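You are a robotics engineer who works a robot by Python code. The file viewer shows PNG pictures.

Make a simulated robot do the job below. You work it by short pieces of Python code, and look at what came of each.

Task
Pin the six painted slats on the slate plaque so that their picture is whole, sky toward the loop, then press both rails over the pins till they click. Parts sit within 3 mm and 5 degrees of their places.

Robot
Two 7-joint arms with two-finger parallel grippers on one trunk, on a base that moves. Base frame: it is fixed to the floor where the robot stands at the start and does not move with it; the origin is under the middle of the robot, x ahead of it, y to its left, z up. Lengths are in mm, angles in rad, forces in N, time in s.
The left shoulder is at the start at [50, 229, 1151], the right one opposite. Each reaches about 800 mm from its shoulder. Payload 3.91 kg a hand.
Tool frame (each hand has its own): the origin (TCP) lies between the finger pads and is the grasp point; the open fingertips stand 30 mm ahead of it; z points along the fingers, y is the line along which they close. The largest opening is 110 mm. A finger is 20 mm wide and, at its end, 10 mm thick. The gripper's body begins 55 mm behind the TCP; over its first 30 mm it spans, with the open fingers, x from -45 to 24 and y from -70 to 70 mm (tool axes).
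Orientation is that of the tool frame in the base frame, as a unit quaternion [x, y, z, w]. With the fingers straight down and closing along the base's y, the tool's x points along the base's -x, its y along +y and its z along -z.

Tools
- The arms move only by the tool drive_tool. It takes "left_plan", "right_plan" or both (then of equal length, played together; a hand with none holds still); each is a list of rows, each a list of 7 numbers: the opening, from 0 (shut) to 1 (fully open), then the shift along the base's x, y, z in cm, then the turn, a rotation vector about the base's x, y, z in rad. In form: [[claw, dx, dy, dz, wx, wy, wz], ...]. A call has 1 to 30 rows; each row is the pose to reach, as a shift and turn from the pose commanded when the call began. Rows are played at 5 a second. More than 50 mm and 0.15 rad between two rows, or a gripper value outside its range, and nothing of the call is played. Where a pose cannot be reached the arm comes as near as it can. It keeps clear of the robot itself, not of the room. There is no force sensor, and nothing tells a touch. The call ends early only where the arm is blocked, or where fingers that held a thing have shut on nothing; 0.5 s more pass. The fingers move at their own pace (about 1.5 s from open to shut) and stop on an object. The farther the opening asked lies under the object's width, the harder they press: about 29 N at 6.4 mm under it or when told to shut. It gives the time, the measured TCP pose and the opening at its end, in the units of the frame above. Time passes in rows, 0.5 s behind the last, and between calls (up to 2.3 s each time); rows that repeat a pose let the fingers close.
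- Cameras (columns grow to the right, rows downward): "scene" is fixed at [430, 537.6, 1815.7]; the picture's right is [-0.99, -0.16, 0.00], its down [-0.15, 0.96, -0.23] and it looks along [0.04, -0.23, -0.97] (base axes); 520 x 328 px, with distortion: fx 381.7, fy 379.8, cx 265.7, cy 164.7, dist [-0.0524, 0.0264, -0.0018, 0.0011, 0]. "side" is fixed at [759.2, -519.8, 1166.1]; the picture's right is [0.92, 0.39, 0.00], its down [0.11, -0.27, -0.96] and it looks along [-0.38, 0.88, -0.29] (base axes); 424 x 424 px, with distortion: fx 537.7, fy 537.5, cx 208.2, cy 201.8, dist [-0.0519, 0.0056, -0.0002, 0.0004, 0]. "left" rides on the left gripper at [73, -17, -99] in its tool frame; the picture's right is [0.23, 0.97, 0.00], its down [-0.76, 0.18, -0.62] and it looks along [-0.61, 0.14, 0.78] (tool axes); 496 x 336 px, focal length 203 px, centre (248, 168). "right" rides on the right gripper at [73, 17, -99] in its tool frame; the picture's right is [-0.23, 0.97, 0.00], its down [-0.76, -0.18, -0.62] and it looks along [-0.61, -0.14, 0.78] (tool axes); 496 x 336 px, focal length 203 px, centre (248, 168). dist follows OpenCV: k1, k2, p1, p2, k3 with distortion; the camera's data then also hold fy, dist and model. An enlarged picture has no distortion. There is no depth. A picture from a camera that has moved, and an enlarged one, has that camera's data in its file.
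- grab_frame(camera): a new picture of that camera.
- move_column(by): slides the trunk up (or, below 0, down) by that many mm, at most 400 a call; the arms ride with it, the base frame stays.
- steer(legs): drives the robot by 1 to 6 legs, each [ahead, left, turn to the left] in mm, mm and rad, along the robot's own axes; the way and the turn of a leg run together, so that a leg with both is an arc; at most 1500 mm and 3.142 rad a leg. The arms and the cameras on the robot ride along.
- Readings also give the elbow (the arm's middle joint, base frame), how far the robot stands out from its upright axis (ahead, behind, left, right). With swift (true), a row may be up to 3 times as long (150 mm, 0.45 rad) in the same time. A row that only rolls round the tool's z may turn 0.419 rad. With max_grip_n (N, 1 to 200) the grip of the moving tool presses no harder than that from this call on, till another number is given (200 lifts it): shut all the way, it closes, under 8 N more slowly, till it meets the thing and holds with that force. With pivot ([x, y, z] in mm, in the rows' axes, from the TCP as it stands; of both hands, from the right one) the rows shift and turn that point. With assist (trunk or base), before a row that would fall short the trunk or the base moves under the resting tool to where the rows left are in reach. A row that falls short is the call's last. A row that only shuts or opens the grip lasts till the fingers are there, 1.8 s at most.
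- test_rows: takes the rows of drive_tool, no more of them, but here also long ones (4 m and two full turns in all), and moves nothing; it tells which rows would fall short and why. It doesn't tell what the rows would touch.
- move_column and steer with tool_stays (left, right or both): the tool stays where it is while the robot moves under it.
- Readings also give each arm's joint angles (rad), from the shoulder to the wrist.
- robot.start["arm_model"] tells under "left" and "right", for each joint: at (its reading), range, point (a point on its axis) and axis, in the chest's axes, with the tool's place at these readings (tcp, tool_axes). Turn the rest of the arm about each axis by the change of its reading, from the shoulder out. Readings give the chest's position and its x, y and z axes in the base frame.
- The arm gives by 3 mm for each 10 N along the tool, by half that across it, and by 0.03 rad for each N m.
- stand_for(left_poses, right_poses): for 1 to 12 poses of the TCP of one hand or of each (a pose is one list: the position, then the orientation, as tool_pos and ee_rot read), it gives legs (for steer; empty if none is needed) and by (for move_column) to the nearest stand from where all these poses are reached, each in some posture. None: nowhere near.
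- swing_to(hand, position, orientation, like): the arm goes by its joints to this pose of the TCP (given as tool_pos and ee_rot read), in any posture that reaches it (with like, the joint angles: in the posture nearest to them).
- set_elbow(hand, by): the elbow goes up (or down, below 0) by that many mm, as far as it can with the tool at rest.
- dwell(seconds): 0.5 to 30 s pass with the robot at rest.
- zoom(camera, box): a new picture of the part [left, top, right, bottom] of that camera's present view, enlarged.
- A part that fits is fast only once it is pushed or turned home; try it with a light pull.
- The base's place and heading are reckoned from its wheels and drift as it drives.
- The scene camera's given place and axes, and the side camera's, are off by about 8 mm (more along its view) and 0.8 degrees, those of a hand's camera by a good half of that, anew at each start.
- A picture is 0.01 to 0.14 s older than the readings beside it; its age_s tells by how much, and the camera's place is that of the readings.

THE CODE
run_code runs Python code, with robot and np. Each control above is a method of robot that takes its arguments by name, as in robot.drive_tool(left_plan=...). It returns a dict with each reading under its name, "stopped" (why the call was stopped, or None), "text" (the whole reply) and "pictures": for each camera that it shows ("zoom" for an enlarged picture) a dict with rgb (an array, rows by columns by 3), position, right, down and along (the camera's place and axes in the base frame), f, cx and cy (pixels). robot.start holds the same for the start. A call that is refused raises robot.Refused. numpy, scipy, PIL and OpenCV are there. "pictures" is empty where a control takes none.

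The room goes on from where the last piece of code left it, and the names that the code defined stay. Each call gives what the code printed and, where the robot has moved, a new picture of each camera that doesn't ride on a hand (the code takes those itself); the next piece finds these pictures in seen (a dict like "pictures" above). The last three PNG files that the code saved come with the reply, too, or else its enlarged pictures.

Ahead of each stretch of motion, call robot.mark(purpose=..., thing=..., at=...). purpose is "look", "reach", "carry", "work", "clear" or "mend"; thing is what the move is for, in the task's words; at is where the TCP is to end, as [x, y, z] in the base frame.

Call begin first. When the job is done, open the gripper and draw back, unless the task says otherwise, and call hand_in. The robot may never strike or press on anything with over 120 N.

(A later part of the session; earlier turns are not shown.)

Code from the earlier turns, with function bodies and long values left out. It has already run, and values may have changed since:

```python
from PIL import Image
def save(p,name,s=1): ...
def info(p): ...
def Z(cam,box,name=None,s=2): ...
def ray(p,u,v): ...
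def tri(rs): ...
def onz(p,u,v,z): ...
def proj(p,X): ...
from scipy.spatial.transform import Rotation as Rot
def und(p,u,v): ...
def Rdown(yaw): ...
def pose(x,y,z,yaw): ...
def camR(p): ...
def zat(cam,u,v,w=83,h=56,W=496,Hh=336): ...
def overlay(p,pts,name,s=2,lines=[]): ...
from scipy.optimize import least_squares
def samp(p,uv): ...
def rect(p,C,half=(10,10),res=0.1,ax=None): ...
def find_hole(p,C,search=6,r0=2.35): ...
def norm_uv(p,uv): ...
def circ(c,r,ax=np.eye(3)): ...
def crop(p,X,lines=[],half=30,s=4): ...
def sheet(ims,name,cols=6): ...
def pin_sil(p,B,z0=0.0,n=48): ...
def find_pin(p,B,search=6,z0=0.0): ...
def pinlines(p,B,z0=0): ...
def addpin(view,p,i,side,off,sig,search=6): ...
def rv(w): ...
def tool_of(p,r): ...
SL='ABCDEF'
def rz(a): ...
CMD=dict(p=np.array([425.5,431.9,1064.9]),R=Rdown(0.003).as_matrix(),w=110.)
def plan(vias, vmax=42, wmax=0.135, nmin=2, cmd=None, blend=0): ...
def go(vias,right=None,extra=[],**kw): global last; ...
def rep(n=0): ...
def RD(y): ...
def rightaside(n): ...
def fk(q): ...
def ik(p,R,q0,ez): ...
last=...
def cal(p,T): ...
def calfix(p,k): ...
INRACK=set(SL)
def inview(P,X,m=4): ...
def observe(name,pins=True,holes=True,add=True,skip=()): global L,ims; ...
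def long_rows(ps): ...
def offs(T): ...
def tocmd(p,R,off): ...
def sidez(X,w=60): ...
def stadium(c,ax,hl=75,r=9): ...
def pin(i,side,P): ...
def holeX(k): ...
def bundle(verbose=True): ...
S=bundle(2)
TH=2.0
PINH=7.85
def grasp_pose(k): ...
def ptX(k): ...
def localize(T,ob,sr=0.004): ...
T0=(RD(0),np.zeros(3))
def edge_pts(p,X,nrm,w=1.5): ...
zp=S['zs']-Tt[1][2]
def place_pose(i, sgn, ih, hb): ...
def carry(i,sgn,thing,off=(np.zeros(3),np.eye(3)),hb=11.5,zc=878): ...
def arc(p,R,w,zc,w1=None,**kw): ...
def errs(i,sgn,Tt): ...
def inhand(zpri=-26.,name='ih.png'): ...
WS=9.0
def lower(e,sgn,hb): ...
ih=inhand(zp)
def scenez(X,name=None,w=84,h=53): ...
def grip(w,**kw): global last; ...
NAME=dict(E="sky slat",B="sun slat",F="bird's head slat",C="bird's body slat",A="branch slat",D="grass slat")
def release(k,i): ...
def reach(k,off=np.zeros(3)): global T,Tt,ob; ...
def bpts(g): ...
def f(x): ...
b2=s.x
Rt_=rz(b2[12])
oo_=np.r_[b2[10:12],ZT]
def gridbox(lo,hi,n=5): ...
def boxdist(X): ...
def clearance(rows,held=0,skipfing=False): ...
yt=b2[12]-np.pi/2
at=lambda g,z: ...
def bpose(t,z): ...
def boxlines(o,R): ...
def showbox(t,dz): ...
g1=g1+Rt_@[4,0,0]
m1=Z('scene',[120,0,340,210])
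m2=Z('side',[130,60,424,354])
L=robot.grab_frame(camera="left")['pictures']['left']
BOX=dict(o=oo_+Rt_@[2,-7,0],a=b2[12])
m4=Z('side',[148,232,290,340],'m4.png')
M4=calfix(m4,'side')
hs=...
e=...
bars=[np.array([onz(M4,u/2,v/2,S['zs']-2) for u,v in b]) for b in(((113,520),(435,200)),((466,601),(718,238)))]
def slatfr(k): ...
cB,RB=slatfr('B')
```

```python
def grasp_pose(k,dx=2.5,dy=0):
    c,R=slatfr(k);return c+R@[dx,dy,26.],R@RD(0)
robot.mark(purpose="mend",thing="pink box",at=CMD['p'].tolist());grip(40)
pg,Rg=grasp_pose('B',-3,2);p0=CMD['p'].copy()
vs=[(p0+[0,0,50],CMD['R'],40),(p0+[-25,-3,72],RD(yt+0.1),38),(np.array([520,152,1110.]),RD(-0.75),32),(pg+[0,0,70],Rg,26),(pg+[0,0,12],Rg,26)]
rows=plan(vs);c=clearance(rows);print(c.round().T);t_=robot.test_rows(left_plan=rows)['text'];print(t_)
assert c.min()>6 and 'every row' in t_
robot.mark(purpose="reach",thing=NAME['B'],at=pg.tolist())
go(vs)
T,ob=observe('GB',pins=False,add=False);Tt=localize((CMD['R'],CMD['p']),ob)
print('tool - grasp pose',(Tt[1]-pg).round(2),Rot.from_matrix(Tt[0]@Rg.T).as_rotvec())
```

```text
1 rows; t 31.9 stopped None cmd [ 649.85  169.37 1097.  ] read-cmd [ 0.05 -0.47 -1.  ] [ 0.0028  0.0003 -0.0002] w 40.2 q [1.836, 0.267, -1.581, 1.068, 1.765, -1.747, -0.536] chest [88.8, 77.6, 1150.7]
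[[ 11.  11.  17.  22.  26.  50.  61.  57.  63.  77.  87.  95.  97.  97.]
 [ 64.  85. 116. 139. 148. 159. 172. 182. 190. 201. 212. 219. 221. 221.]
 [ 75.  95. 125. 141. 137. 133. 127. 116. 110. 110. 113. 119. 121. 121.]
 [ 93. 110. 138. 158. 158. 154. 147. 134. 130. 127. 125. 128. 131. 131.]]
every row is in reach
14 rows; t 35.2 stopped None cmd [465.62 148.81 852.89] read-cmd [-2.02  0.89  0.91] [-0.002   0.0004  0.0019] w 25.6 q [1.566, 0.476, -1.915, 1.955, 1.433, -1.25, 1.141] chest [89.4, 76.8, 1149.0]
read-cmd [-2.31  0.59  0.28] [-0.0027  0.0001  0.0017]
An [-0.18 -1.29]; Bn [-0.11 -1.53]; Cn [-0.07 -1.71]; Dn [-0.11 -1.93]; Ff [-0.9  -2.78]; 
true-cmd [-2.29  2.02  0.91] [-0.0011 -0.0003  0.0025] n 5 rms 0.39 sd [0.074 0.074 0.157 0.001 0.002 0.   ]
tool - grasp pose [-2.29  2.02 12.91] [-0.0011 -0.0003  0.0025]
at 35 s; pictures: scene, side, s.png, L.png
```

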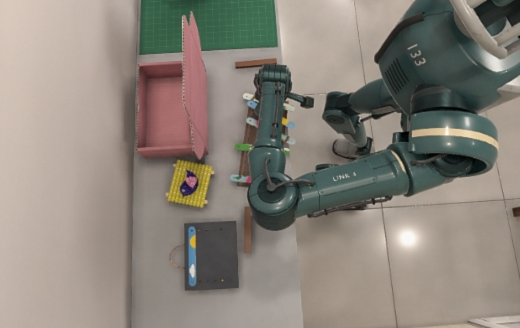

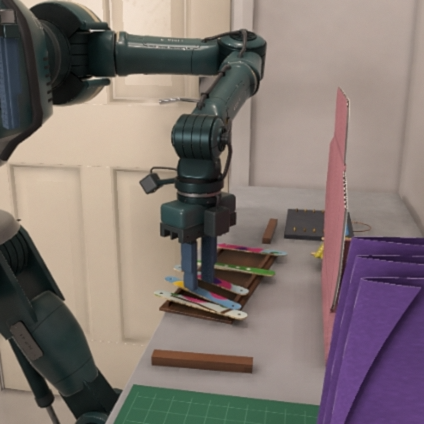

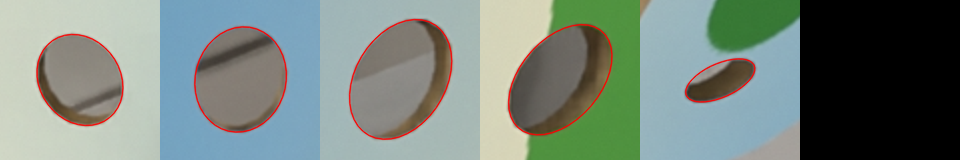

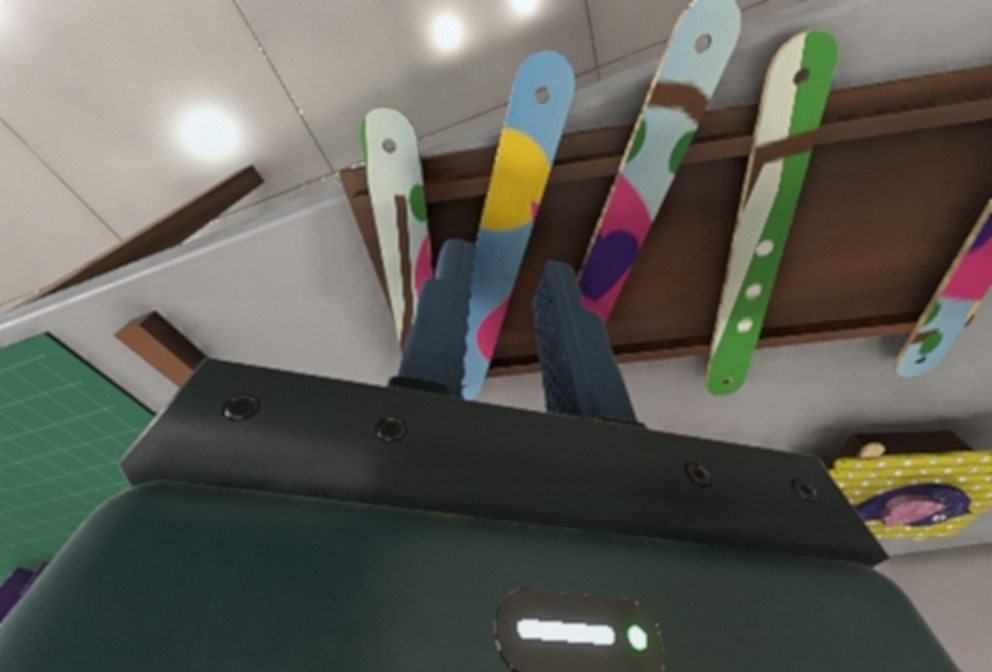

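```python
def loc(pins=False,holes=True,skipslat=None,skip=()):
    global T,Tt,ob
    T,ob=observe('x',pins=pins,holes=holes,add=False,skip=skip);ob=[o for o in ob if o[1][0]!=skipslat]
    Tt=localize((Rot.from_matrix([CMD['R'],T[0]]).mean().as_matrix(),(CMD['p']+T[1])/2),ob)
pc,Rc=tocmd(pg,Rg,offs(Tt))
go([(pc+[0,0,8],Rc,26),(pc,Rc,26)],vmax=7)
loc();print('tool in slat frame',(slatfr('B')[1].T@(Tt[1]-slatfr('B')[0])).round(2))
save(sidez(Tt[1]-[0,0,30],100),'sd.png',2)
```

```text
4 rows; t 36.5 stopped None cmd [467.91 146.78 839.98] read-cmd [0.29 0.12 0.92] [-0.0054 -0.0016  0.0043] w 25.6 q [1.543, 0.452, -1.943, 1.916, 1.41, -1.218, 1.138] chest [89.6, 76.4, 1150.4]
read-cmd [ 0.16 -0.6   0.6 ] [-0.0048 -0.0012  0.0038]
An [ 1.38 -1.31]; Bn [ 1.31 -0.97]; Cn [ 1.24 -0.64]; Ff [ 1.67 -0.49]; 
true-cmd [-1.06  0.42 -0.22] [-0.0033 -0.0032  0.0039] n 4 rms 0.4 sd [0.062 0.06  0.174 0.002 0.002 0.   ]
tool in slat frame [-1.29  0.93 24.87]
at 36 s; pictures: scene, side, s.png, L.png, sd.png
```

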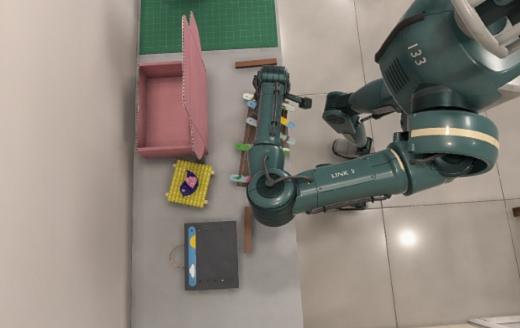

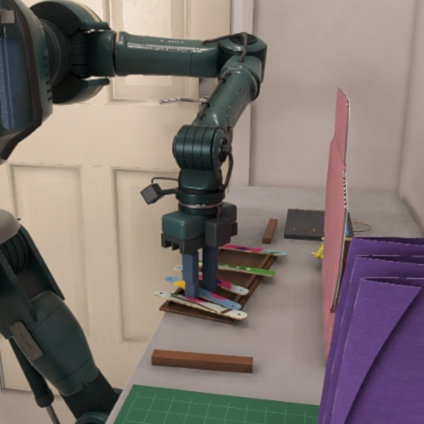

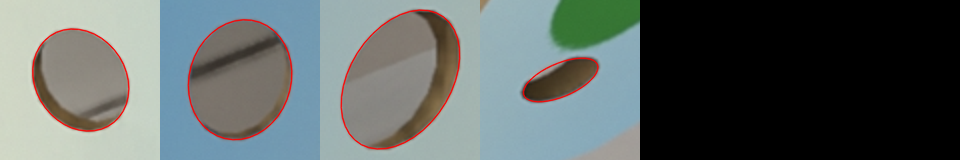

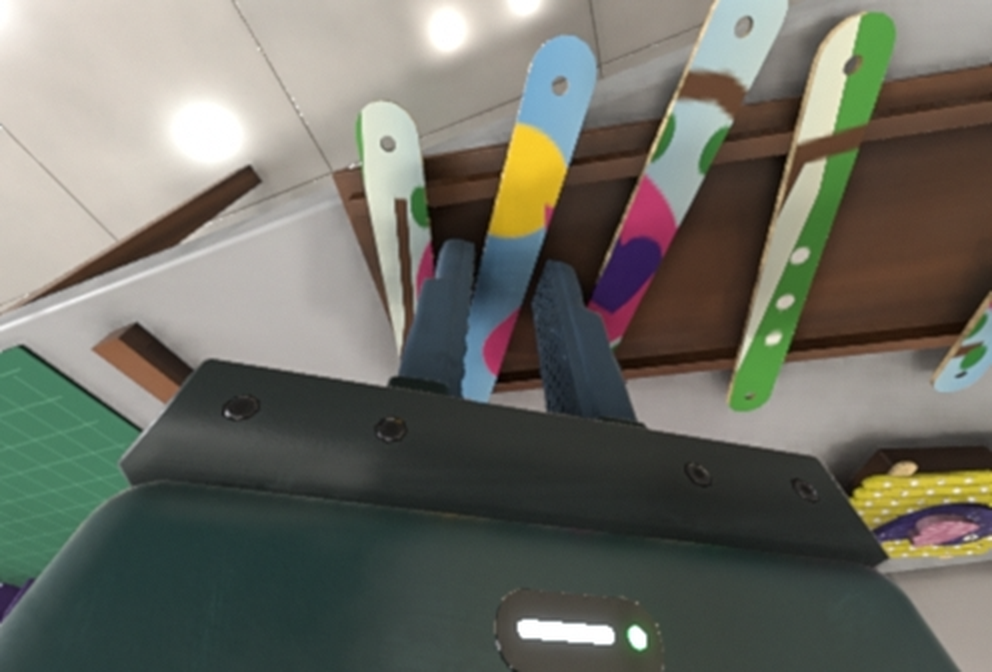

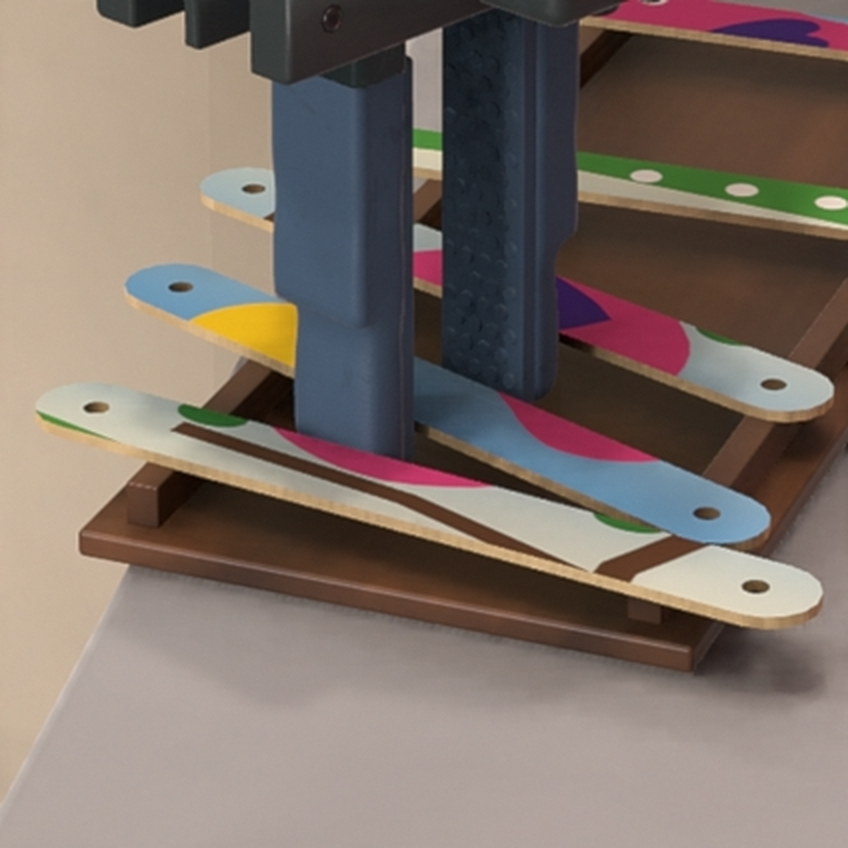

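```python
def close_on(k):
    global zp,ih
    c,R=slatfr(k);q=R.T@(Tt[1]-c);d=np.zeros(3)
    if abs(q[2]-26)>0.4: d[2]=26-q[2]
    if abs(q[1])>2: d-=R[:,1]*q[1]
    if d.any(): go([(CMD['p']+d,CMD['R'],CMD['w']-3)],nmin=1,extra=[0],max_grip_n=15)
    else: grip(0,max_grip_n=15)
    INRACK.discard(k);zprev=Tt[1][2]+d[2]
    if len(INRACK): loc()
    zp=S['zs']-(Tt[1][2] if len(INRACK) and len(ob)>=3 else zprev);print('zp',zp,S['zs']-zprev);ih=inhand(zp)
def inhand(zpri=-26.,name='ih.png'):
    P=cal(L,T0);c0=np.array([-1,0,zpri])
    pics=[cal(zat('left',*proj(P,c0+[x,y,0])),T0) for x,y in((-60,0),(-32,0),(40,5))]
    cc,rr,sc,e=find_hole(pics[0],c0+[-S['h'],0,0],5,2.25);huv=norm_uv(pics[0],proj(pics[0],cc));print('hole',cc.round(2),round(rr,3),round(sc,2),round(e,3))
    x=np.array([cc[0]+S['h'],0,zpri,0,0,-cc[1]/66]);Rc=T0[0]@S['RE'];tc=T0[0]@S['tE']
    for w in (1.2,0.5):
        E=[];R=rv(x[3:])
        for p,xs,sides in((pics[0],np.arange(-63,-40,1.),(-1,1)),(pics[1],np.arange(-42,-15,1.),(-1,1)),(pics[2],np.arange(22,55,1.),(1,))):
            for sd in sides:
                X=x[:3]+np.stack([xs,0*xs+sd*WS,0*xs],1)@R.T
                E+=[(sd,uv) for i,uv in edge_pts(p,X,np.tile(R[:,1],(len(xs),1)),w)]
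        sds=np.array([e[0] for e in E]);D=np.array([np.r_[e[1],1] for e in E])@Rc.T
        def f(x):
            R=rv(x[3:]);o=R.T@(tc-x[:3]);d=D@R;zz=np.where(sds<0,-1.,0.);y=o[1]+d[:,1]*(zz-o[2])/d[:,2]
            dh=R.T@Rc@np.r_[huv,1];hh=o-dh*o[2]/dh[2]
            return np.r_[(y-sds*WS)/np.where(sds<0,0.4,0.15),(hh[:2]-[-S['h'],0])/0.03,(x[2]-zpri)/0.05,x[3]/0.01,x[4]/0.004]
        s=least_squares(f,x,loss='soft_l1',x_scale='jac');x=s.x
    print('in hand',x.round(4),'n',len(E),'edge res',[round(float(np.median(s.fun[:len(E)][sds==q])*g),3) for q,g in((-1,.4),(1,.15))])
    ln=[stadium(x[:3],rv(x[3:]),74.7,WS),circ(cc,rr)]
    Image.fromarray(np.hstack([overlay(p,[],None,1,ln) for p in pics])).save(name)
    return x
close_on('B')
def arcvias(p,R,w,zc):
    # lift, travel on a line bowed away from the box lid, sink
    p0=CMD['p'].copy();R0=CMD['R'];d=Rot.from_matrix(R@R0.T).as_rotvec();w0=CMD['w']
    def mid(t,z): q=p0+(p-p0)*t;q[2]=z;return (q,rv(d*t)@R0,w0+(w-w0)*t)
    Rb=rz(BOX['a']);best=None
    for bow in (0,15,30,45,60,80,100):
        ms=[mid(t,zc) for t in(0.15,0.5,0.85)]
        for m,f in zip(ms,(0.55,1,0.55)): m[0][:]-=Rb[:,0]*bow*f
        vs=[mid(0,p0[2]+14)]+ms+[mid(1,p[2]+10),(p,R,w)]
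        c=clearance(plan(vs),held=76 if w==0 else 0).min(1)
        if c.min()>=min(50,c[0]-3,c[-1]-3): print('bow',bow,'box clearance',c.round());return vs
    raise RuntimeError('no clear path')
def arc(p,R,w,zc,**kw):
    vs=arcvias(p,R,w,zc);t_=robot.test_rows(left_plan=plan(vs,**kw))['text'];assert 'every row' in t_,t_
    return go(vs,**kw)
vs=arcvias(*place_pose(1,1,ih,13),0,878);print(robot.test_rows(left_plan=plan(vs))['text'])
```

```text
2 rows; t 37.6 stopped None cmd [467.91 146.78 841.11] read-cmd [ 0.69 -0.48  1.29] [-0.0054 -0.0016  0.0043] w 17.1 q [1.546, 0.452, -1.937, 1.915, 1.415, -1.223, 1.134] chest [89.5, 76.5, 1150.4]
read-cmd [-0.06  0.06  0.47] [-0.0046 -0.0005  0.0037]
An [ 0.21 -0.37]; Cn [ 0.13 -0.23]; 
true-cmd [-0.2   0.26  0.19] [-0.0023 -0.0003  0.0034] n 2 rms 0.01 sd [0.114 0.14  0.271 0.004 0.004 0.001]
zp -26.0 -26.0
hole [-62.7    0.07 -26.  ] 2.3 0.89 0.016
in hand [  1.0226  -0.0631 -25.9923   0.0034   0.0016  -0.0016] n 118 edge res [-0.105, 0.004]
bow 80 box clearance [ 95.  98. 109. 109. 104.  99.  93.  88.  83.  70.  64.  66.  71.  70.  66.  64.  70.  91. 110.]
every row is in reach
at 38 s; pictures: scene, side, s.png, L.png, ih.png
```

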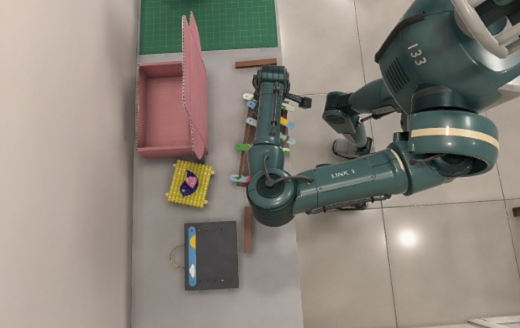

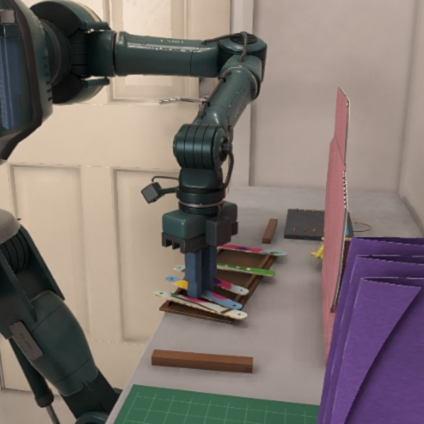

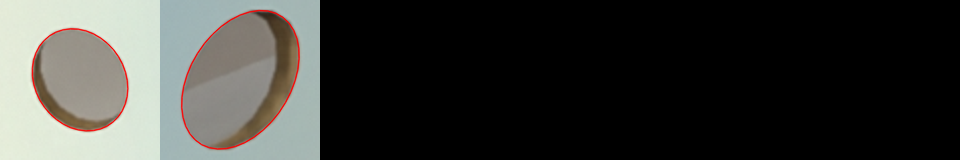

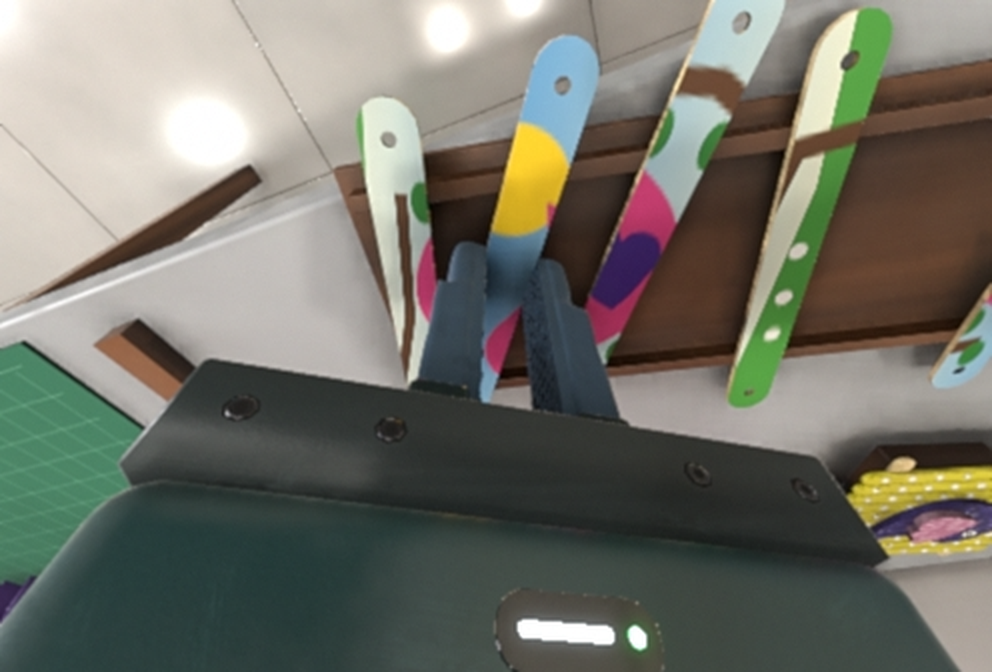

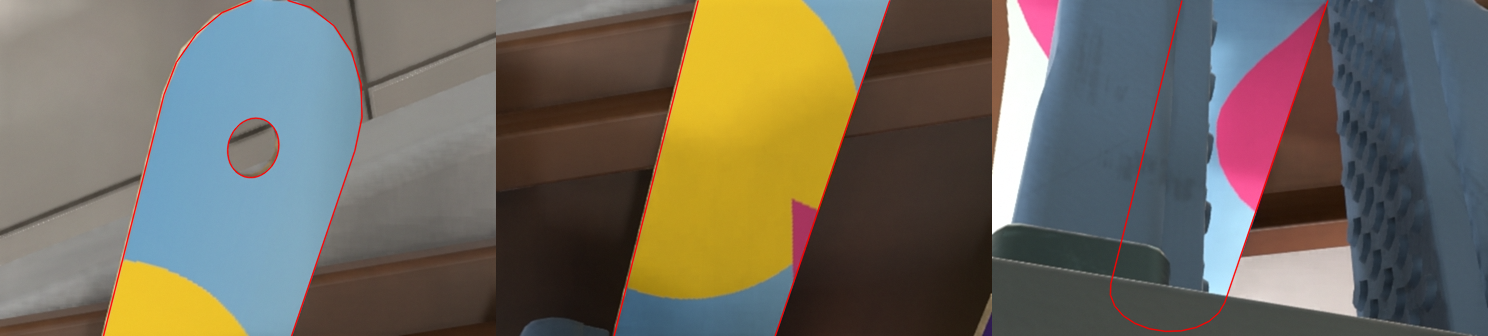

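```python
def check(i,sgn):
    global ih,e
    loc(pins=True,holes=False,skip=((i,-1),(i,1)));ih=inhand(zp);e=errs(i,sgn,Tt)
    p=scenez(S['PL']['c'],None,120,76);overlay(p,[pin(j,s_,S['PL'])+[0,0,PINH] for j in (0,5) for s_ in(-1,1)],'sc.png')
carry(1,1,NAME['B'],hb=13);check(1,1)
```

```text
bow 80 box clearance [ 95.  98. 109. 109. 104.  99.  93.  88.  83.  70.  64.  66.  71.  70.  66.  64.  70.  91. 110.]
19 rows; t 41.8 stopped None cmd [587.35 550.36 850.75] read-cmd [ 1.15  0.64 -1.05] [0.0053 0.0034 0.0021] w 17.1 q [1.553, 1.063, -1.927, 1.222, 1.689, -1.222, 1.927] chest [89.4, 76.5, 1151.4]
read-cmd [ 0.79 -0.2  -1.37] [0.0051 0.0036 0.0013]
(2, -1) [1.25 0.4 ]; (3, -1) [1.3  0.46]; (4, -1) [1.4  0.52]; (5, -1) [1.5  0.58]; (2, 1) [ 1.56 -0.12]; 
true-cmd [-0.38 -0.56 -0.61] [0.0037 0.002  0.0034] n 5 rms 0.16 sd [0.111 0.09  0.206 0.002 0.003 0.001]
hole [-62.72   0.07 -26.  ] 2.28 0.83 0.005
in hand [  1.0129  -0.0468 -26.0025   0.001   -0.0001  -0.0022] n 118 edge res [0.075, 0.0]
hole-pin near [-0.28 -0.43 12.12] far [-0.63 -0.51 12.65]
at 42 s; pictures: scene, side, L.png, ih.png, sc.png
```

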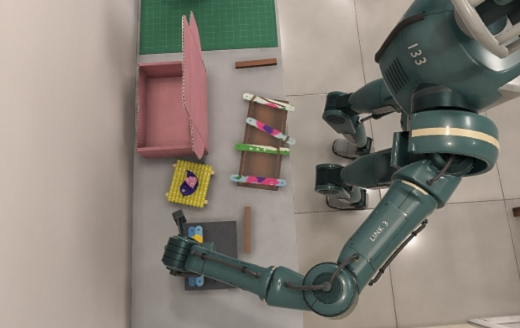

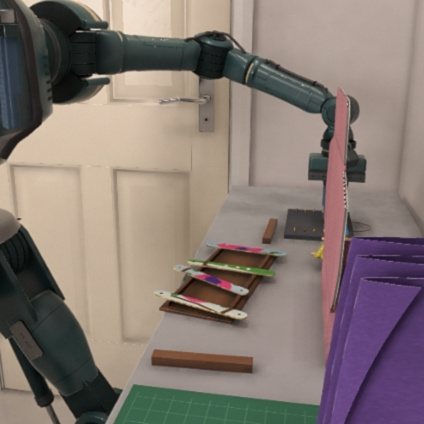

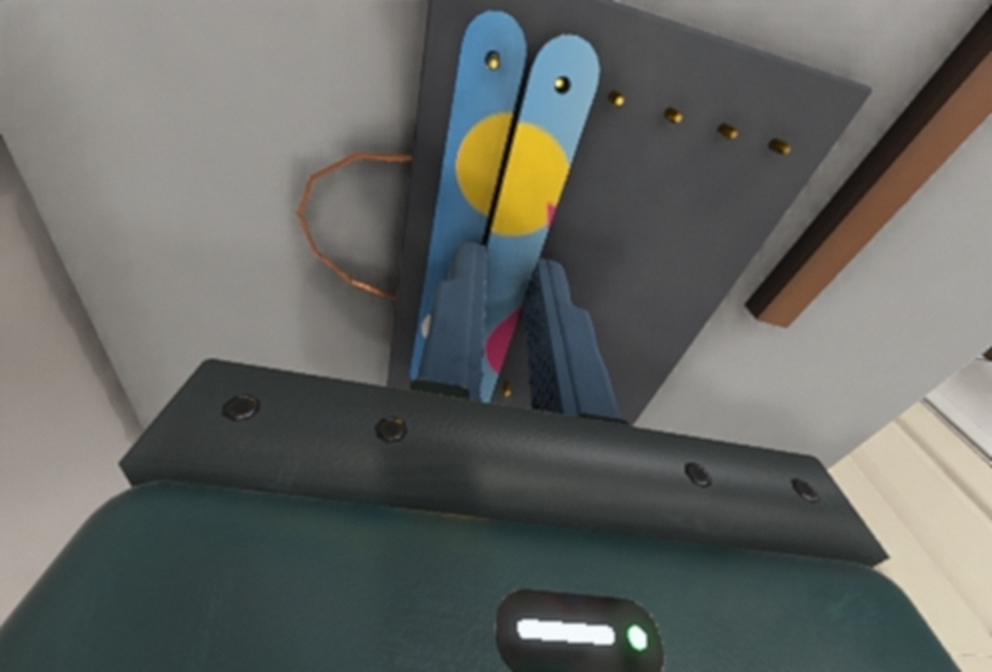

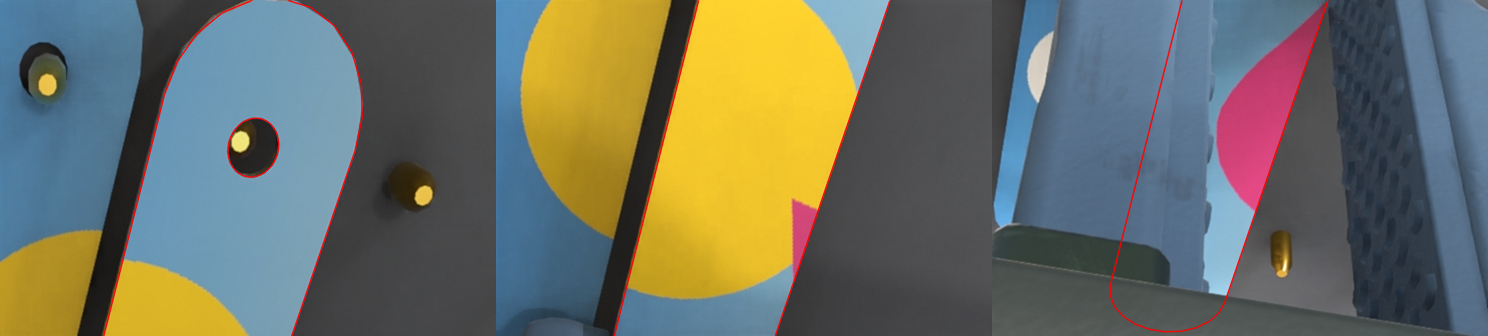

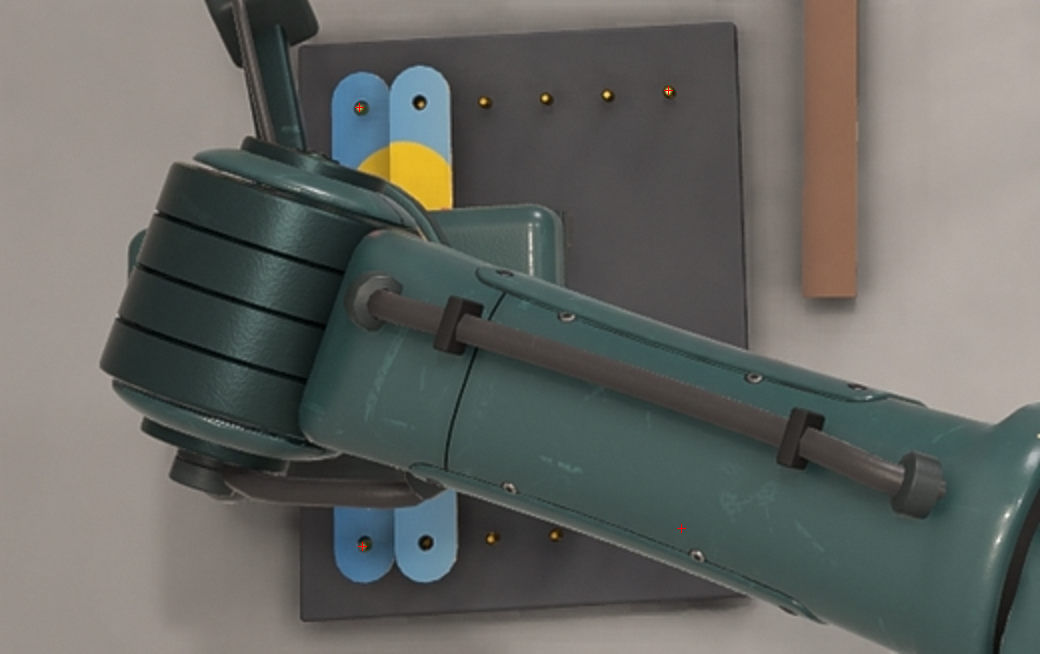

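```python
def lower(e,sgn,hb=None,bias=(0.25,-0.15,0)):
    if hb is None: hb=(30+zp-TH)+2.4
    d=-e.mean(0)-np.array(bias);d[2]+=hb
    nx=rz(S['PL']['a'])[:,0];dyaw=sgn*((e[1]-e[0])@nx)/(2*S['h'])
    R=rz(dyaw)@CMD['R'];p=CMD['p']+d;q=p.copy();q[2]=CMD['p'][2]-max(0.5,e[:,2].min()-10.0);print('corr',d.round(2),round(dyaw,4))
    return go([(q,R,0),(p,R,0)],vmax=4)
lower(e,1);check(1,1)
```

```text
corr [ 0.21  0.62 -7.99] -0.0029
4 rows; t 42.9 stopped None cmd [587.56 550.97 842.76] read-cmd [-0.46 -1.97 -0.06] [-0.0025 -0.0031  0.0021] w 17.1 q [1.534, 1.061, -1.922, 1.211, 1.696, -1.204, 1.915] chest [89.5, 76.4, 1151.4]
read-cmd [-0.02 -1.44 -0.17] [-0.0035 -0.0018  0.0015]
(2, -1) [ 0.81 -0.55]; (3, -1) [ 0.91 -0.49]; (4, -1) [ 1.   -0.44]; (5, -1) [ 1.12 -0.39]; (2, 1) [ 1.16 -1.15]; 
true-cmd [-0.69 -0.91  0.47] [-0.0033 -0.0003  0.003 ] n 5 rms 0.08 sd [0.092 0.076 0.199 0.002 0.003 0.001]
hole [-62.72   0.05 -26.  ] 2.277 0.78 0.005
in hand [  1.0184  -0.0618 -26.0033   0.0005  -0.0003  -0.0022] n 118 edge res [0.079, -0.009]
hole-pin near [-0.5  -0.4   5.66] far [-0.46 -0.39  5.28]
at 43 s; pictures: scene, side, L.png, ih.png, sc.png
```

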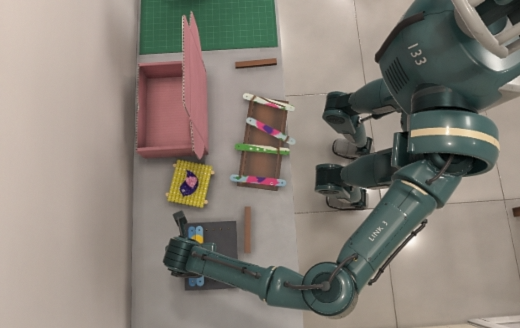

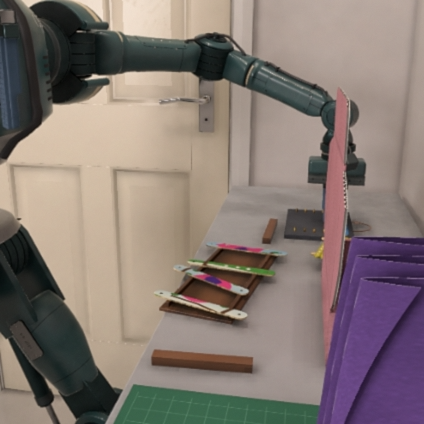

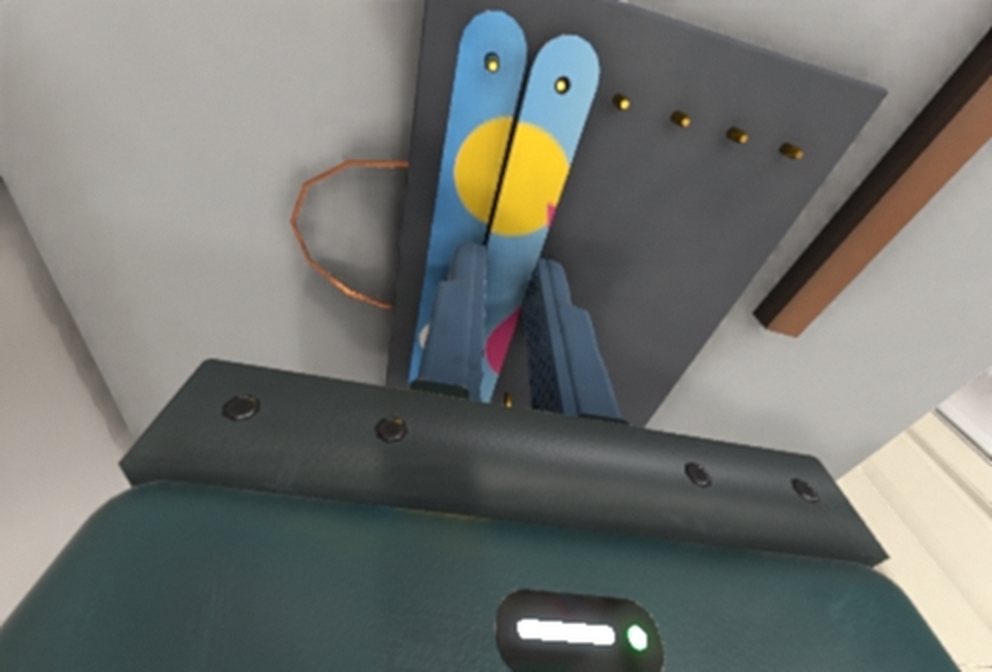

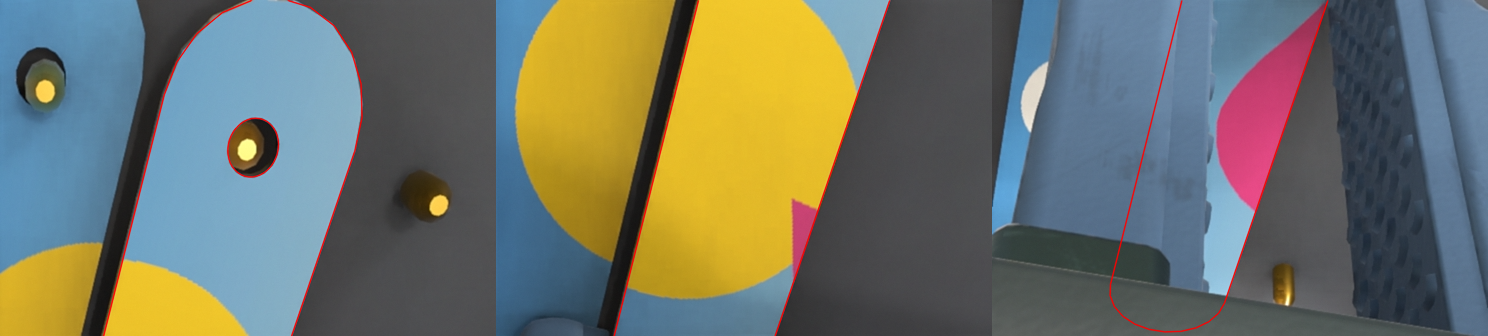

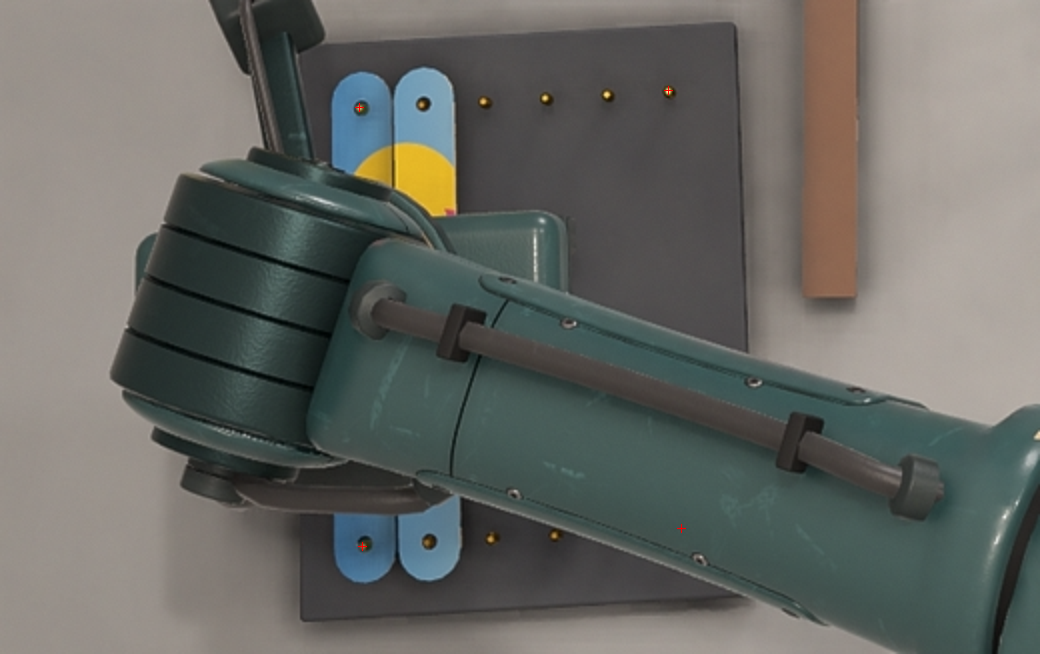

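```python
def reach(k,dx=2.5):
    pg,Rg=grasp_pose(k,dx);robot.mark(purpose="reach",thing=NAME[k],at=pg.tolist())
    arc(pg,Rg,30,875);loc()
    c,R=slatfr(k);print('tool in slat frame',(R.T@(Tt[1]-c)).round(2),Rot.from_matrix(Tt[0]@Rg.T).as_rotvec())
release('B',1);reach('F');scenez(S['PL']['c'],'sc.png',120,76);save(sidez(S['PL']['c']+[20,-60,0],80),'sd.png',2)
```

```text
1 rows; t 43.5 stopped None cmd [587.56 550.97 842.76] read-cmd [-0.56 -1.87 -0.26] [-0.0025 -0.0031  0.0021] w 30.2 q [1.534, 1.061, -1.923, 1.211, 1.696, -1.204, 1.913] chest [89.5, 76.5, 1151.4]
bow 45 box clearance [113.  95.  81.  75.  76.  82.  82.  81.  74.  62.  57.  57.  66.  77.  74.  74.]
16 rows; t 47.1 stopped None cmd [475.44 334.93 840.89] read-cmd [ 0.16 -0.53 -1.99] [0.0039 0.0021 0.0003] w 30.2 q [1.567, 1.025, -1.983, 2.018, 1.381, -1.203, 1.082] chest [90.3, 77.3, 1150.6]
read-cmd [ 0.54 -0.46 -1.36] [0.0037 0.0019 0.0016]
Cf [-0.27 -0.95]; Fn [-0.27 -0.44]; 
true-cmd [ 0.8   0.17 -1.79] [0.0028 0.0011 0.0029] n 2 rms 0.01 sd [0.087 0.177 0.614 0.004 0.004 0.001]
tool in slat frame [ 3.31  0.13 24.21] [0.0028 0.0011 0.0029]
at 47 s; pictures: scene, side, L.png, sc.png, sd.png
```

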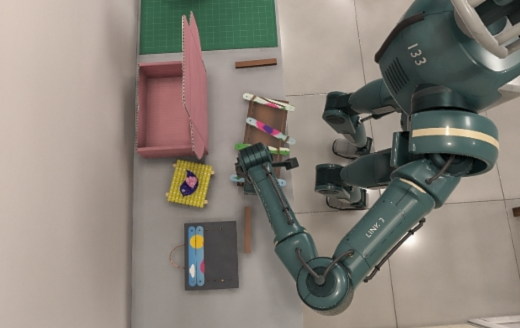

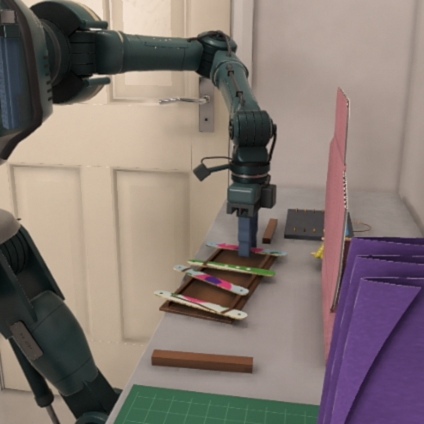

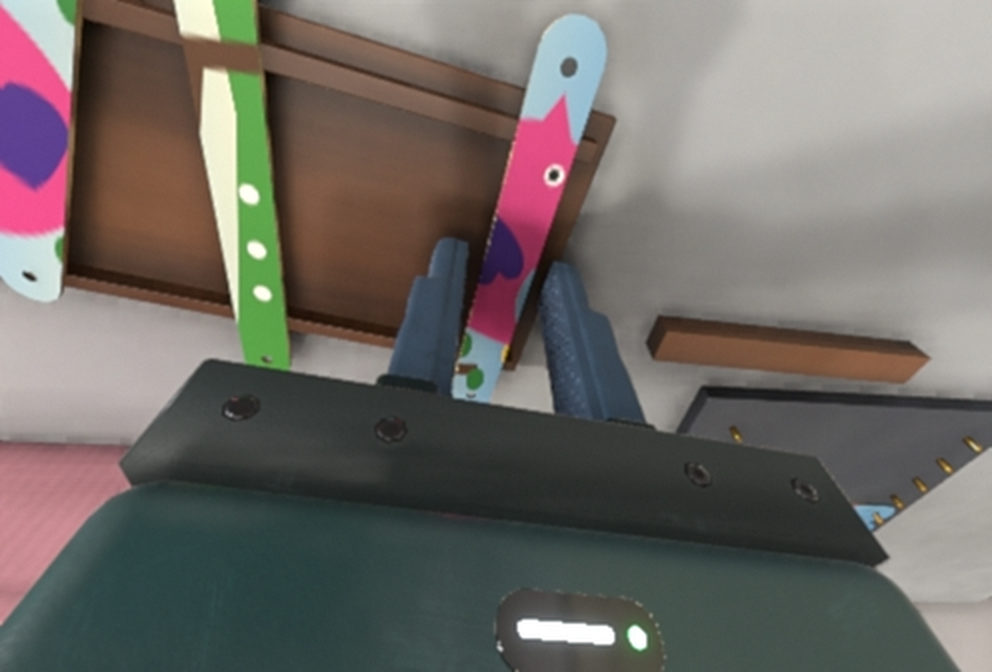

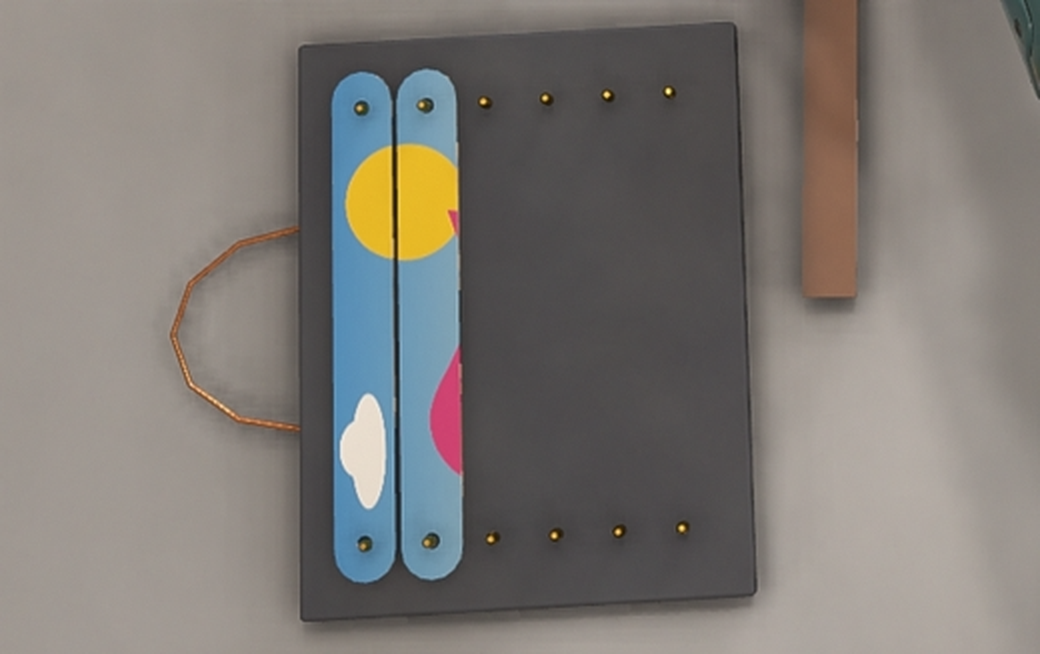

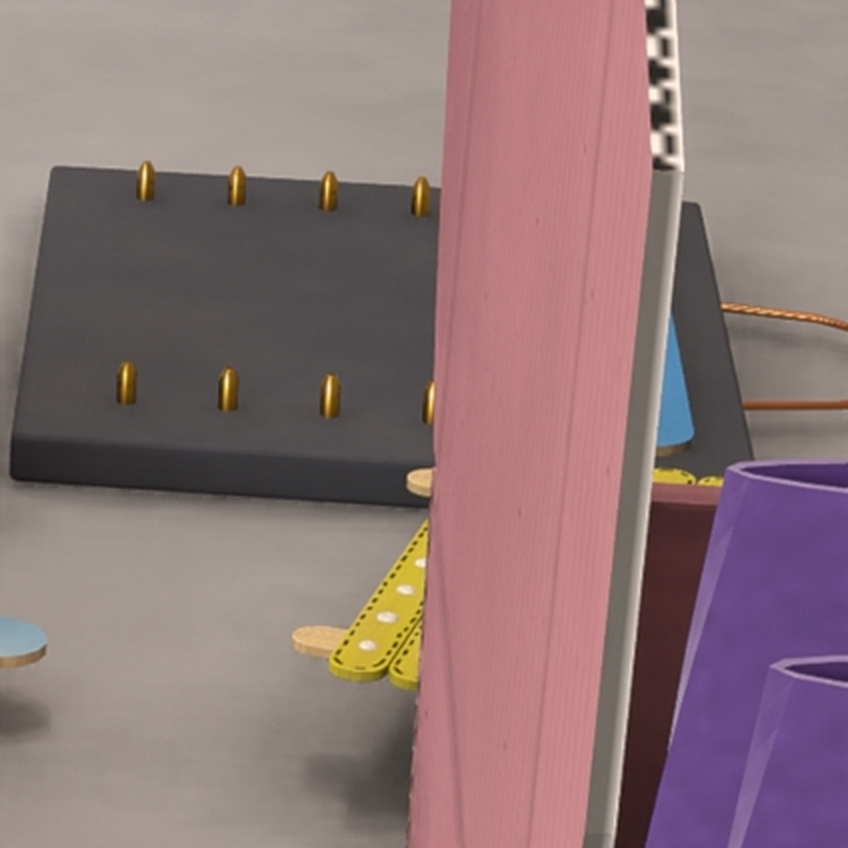

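```python
ps=sidez(S['PL']['c']+[20,-60,0],80);M1=calfix(m1,'scene')
for a_,b_ in(((474,537),(295,637)),((453,629),(408,480))):
    X,e_=tri([ray(M1,a_[0]/2,a_[1]/2),ray(ps,b_[0]/2,b_[1]/2)]);print(X,e_)
zc_=X[2];CR=np.array([onz(M1,u/2,v/2,zc_) for u,v in((360,498),(467,517),(440,645),(330,627),(474,537),(453,629))]);print(CR.round())
ca=np.arctan2(*(CR[0]-CR[1])[[1,0]]);cc_=CR[:4].mean(0);ch=np.abs((CR-cc_)@rz(ca)).max(0);print(cc_,ca,ch)
_bd=boxdist
def craftdist(X):
    Xb=(X-cc_)@rz(ca);return np.linalg.norm(np.maximum(0,np.c_[abs(Xb[:,:2])-ch[:2],Xb[:,2]-8]),axis=1)
def boxdist(X): return np.minimum(_bd(X),craftdist(X)+20)   # craft box: 30 mm is enough
loc(pins=True);c,R=slatfr('F');print((R.T@(Tt[1]-c)).round(2))
ps=sidez(Tt[1]-[0,0,30],45);overlay(ps,[Tt[1]+Tt[0]@np.array([x,y,30]) for x in(-10,10) for y in(-24,15.7)],'sd.png');
```

```text
[589.2865 334.1969 824.4751] [np.float64(0.009372339456863334), np.float64(0.009372339456919582)]
[591.4803 414.731  823.8854] [np.float64(0.15238433433735532), np.float64(0.15238433433742432)]
[[693. 316. 824.]
 [599. 318. 824.]
 [600. 430. 824.]
 [694. 430. 824.]
 [589. 334. 824.]
 [592. 415. 824.]]
[646.401  373.2193 823.8854] -0.019488918912970242 [56.2496 57.2803  0.    ]
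read-cmd [ 0.54 -0.46 -1.36] [0.0037 0.0019 0.0016]
Cf [-0.27 -0.95]; Fn [-0.27 -0.44]; (5, -1) [-0.12 -0.99]; (2, 1) [-0.08 -1.58]; (3, 1) [-0.08 -1.58]; (4, 1) [-0.07 -1.58]; (5, 1) [-0.02 -1.5 ]; 
true-cmd [ 0.8   0.05 -1.34] [0.0053 0.0029 0.0036] n 7 rms 0.4 sd [0.055 0.044 0.086 0.    0.002 0.   ]
[ 3.3   0.01 24.66]
at 47 s; pictures: s.png, L.png, sd.png
```

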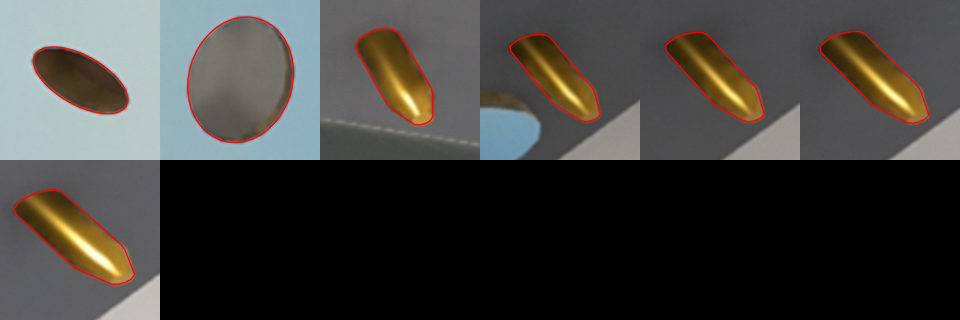

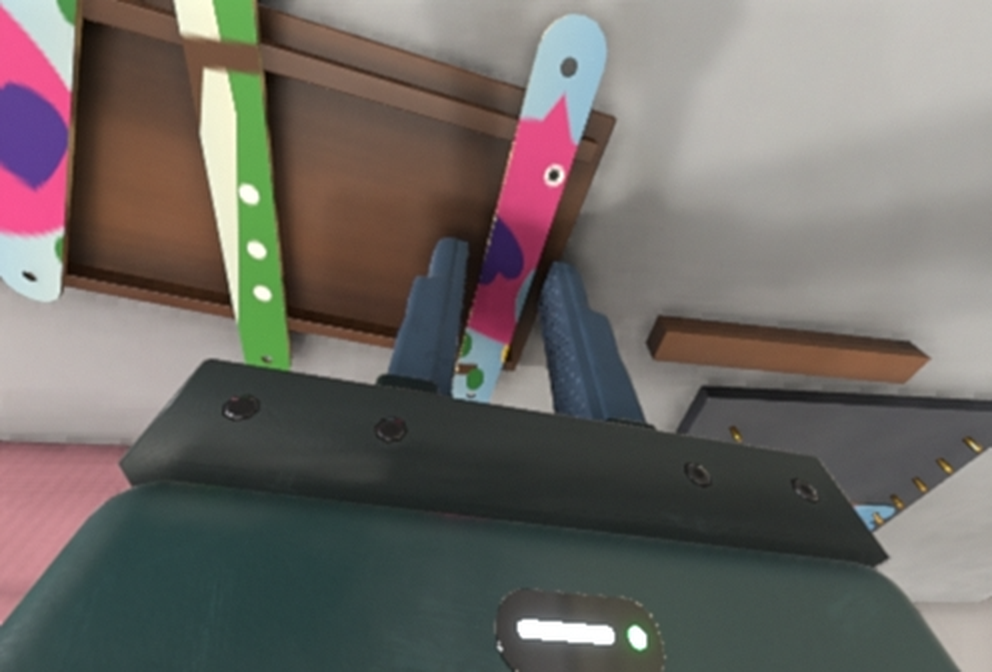

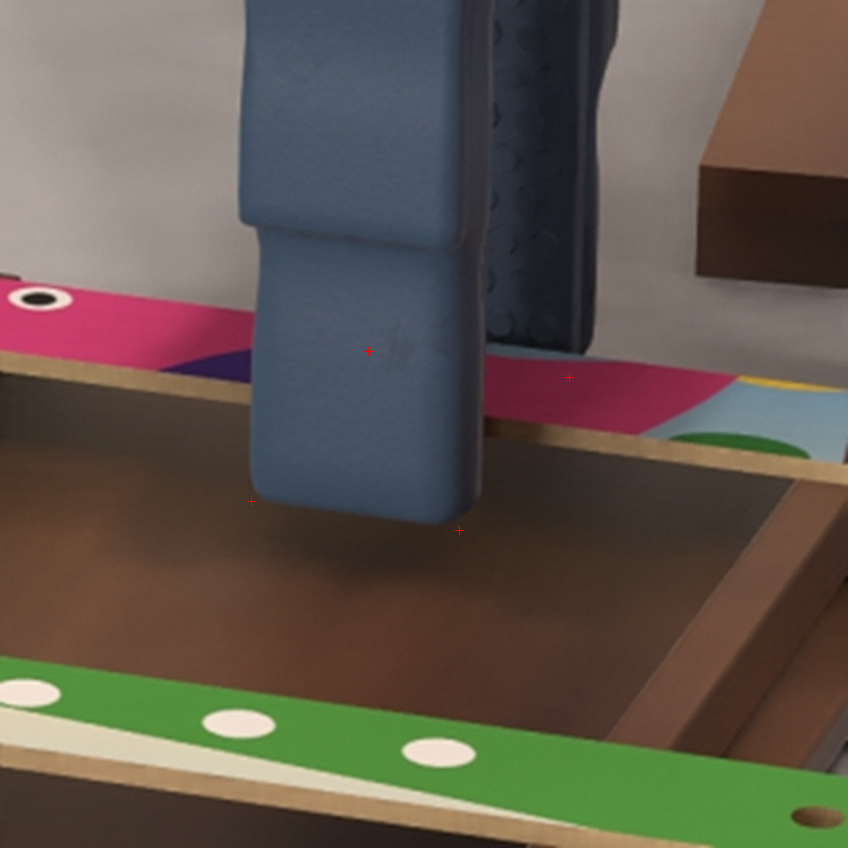

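```python
def boxdist(X): return np.minimum(_bd(X),craftdist(X)+38)
def close_on(k):
    global zp,ih
    c,R=slatfr(k);q=R.T@(Tt[1]-c);d=np.zeros(3)
    if abs(q[2]-26)>0.5: d[2]=26-q[2]
    if abs(q[1])>2: d-=R[:,1]*q[1]
    if d.any(): go([(CMD['p']+d,CMD['R'],CMD['w']-4)],nmin=1,extra=[0],max_grip_n=15)
    else: grip(0,max_grip_n=15)
    INRACK.discard(k);zprev=Tt[1][2]+d[2];loc(pins=True)
    zp=S['zs']-(Tt[1][2] if sum(o[1][0]!='pin' for o in ob)>=1 and len(ob)>=3 else zprev);print('zp',zp,S['zs']-zprev);ih=inhand(zp)
    assert 16<last['left_width']<18.5 and abs(ih[5])<0.02
close_on('F');carry(2,-1,NAME['F'],hb=12.5);check(2,-1)
```

```text
2 rows; t 48.2 stopped None cmd [475.44 334.93 842.23] read-cmd [-0.44  1.07 -0.53] [-0.002  -0.0001  0.0023] w 17.5 q [1.571, 1.033, -1.981, 2.023, 1.384, -1.203, 1.079] chest [90.3, 77.2, 1150.6]
read-cmd [-0.34  0.52 -0.36] [-0.0022  0.0001  0.0021]
Cf [ 0.05 -1.29]; (5, -1) [ 0.17 -0.24]; (2, 1) [ 0.29 -0.5 ]; (3, 1) [ 0.2  -0.51]; (4, 1) [ 0.21 -0.46]; (5, 1) [ 0.17 -0.45]; 
true-cmd [-0.02  0.92 -0.8 ] [-0.0006  0.0005  0.004 ] n 6 rms 0.14 sd [0.081 0.155 0.11  0.    0.002 0.   ]
zp -26.53881711181998 -26.0
hole [-67.23  -0.1  -26.54] 2.315 0.95 0.009
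in hand [ -3.5067   0.0712 -26.5249   0.0068   0.0041   0.0036] n 128 edge res [-0.15, 0.008]
bow 15 box clearance [61. 53. 51. 51. 52. 56. 60. 58. 56. 55. 58. 67. 75.]
13 rows; t 51.4 stopped None cmd [569.57 543.94 850.78] read-cmd [-1.97  1.56  1.22] [ 0.0016 -0.0013 -0.0012] w 17.3 q [1.592, 1.127, -1.96, 1.337, 1.67, -1.213, -1.175] chest [89.8, 77.0, 1149.6]
read-cmd [-0.73  2.29  0.85] [ 0.0003 -0.0006 -0.0027]
(1, -1) [0.14 1.27]; (4, -1) [0.14 1.23]; (5, -1) [0.07 1.3 ]; (0, 1) [0.96 1.35]; (3, 1) [0.88 1.64]; (4, 1) [0.81 1.78]; (5, 1) [0.82 1.83]; 
true-cmd [-1.35  0.77  0.7 ] [ 0.0018 -0.0033  0.0033] n 7 rms 0.58 sd [0.123 0.058 0.095 0.001 0.003 0.   ]
hole [-67.2   -0.07 -26.54] 2.292 0.96 0.017
in hand [ -3.471    0.0402 -26.5268   0.0048   0.0033   0.0026] n 128 edge res [-0.15, 0.003]
hole-pin near [-1.42  0.75 13.47] far [-1.13  0.82 12.92]
at 51 s; pictures: scene, side, L.png, ih.png, sc.png
```

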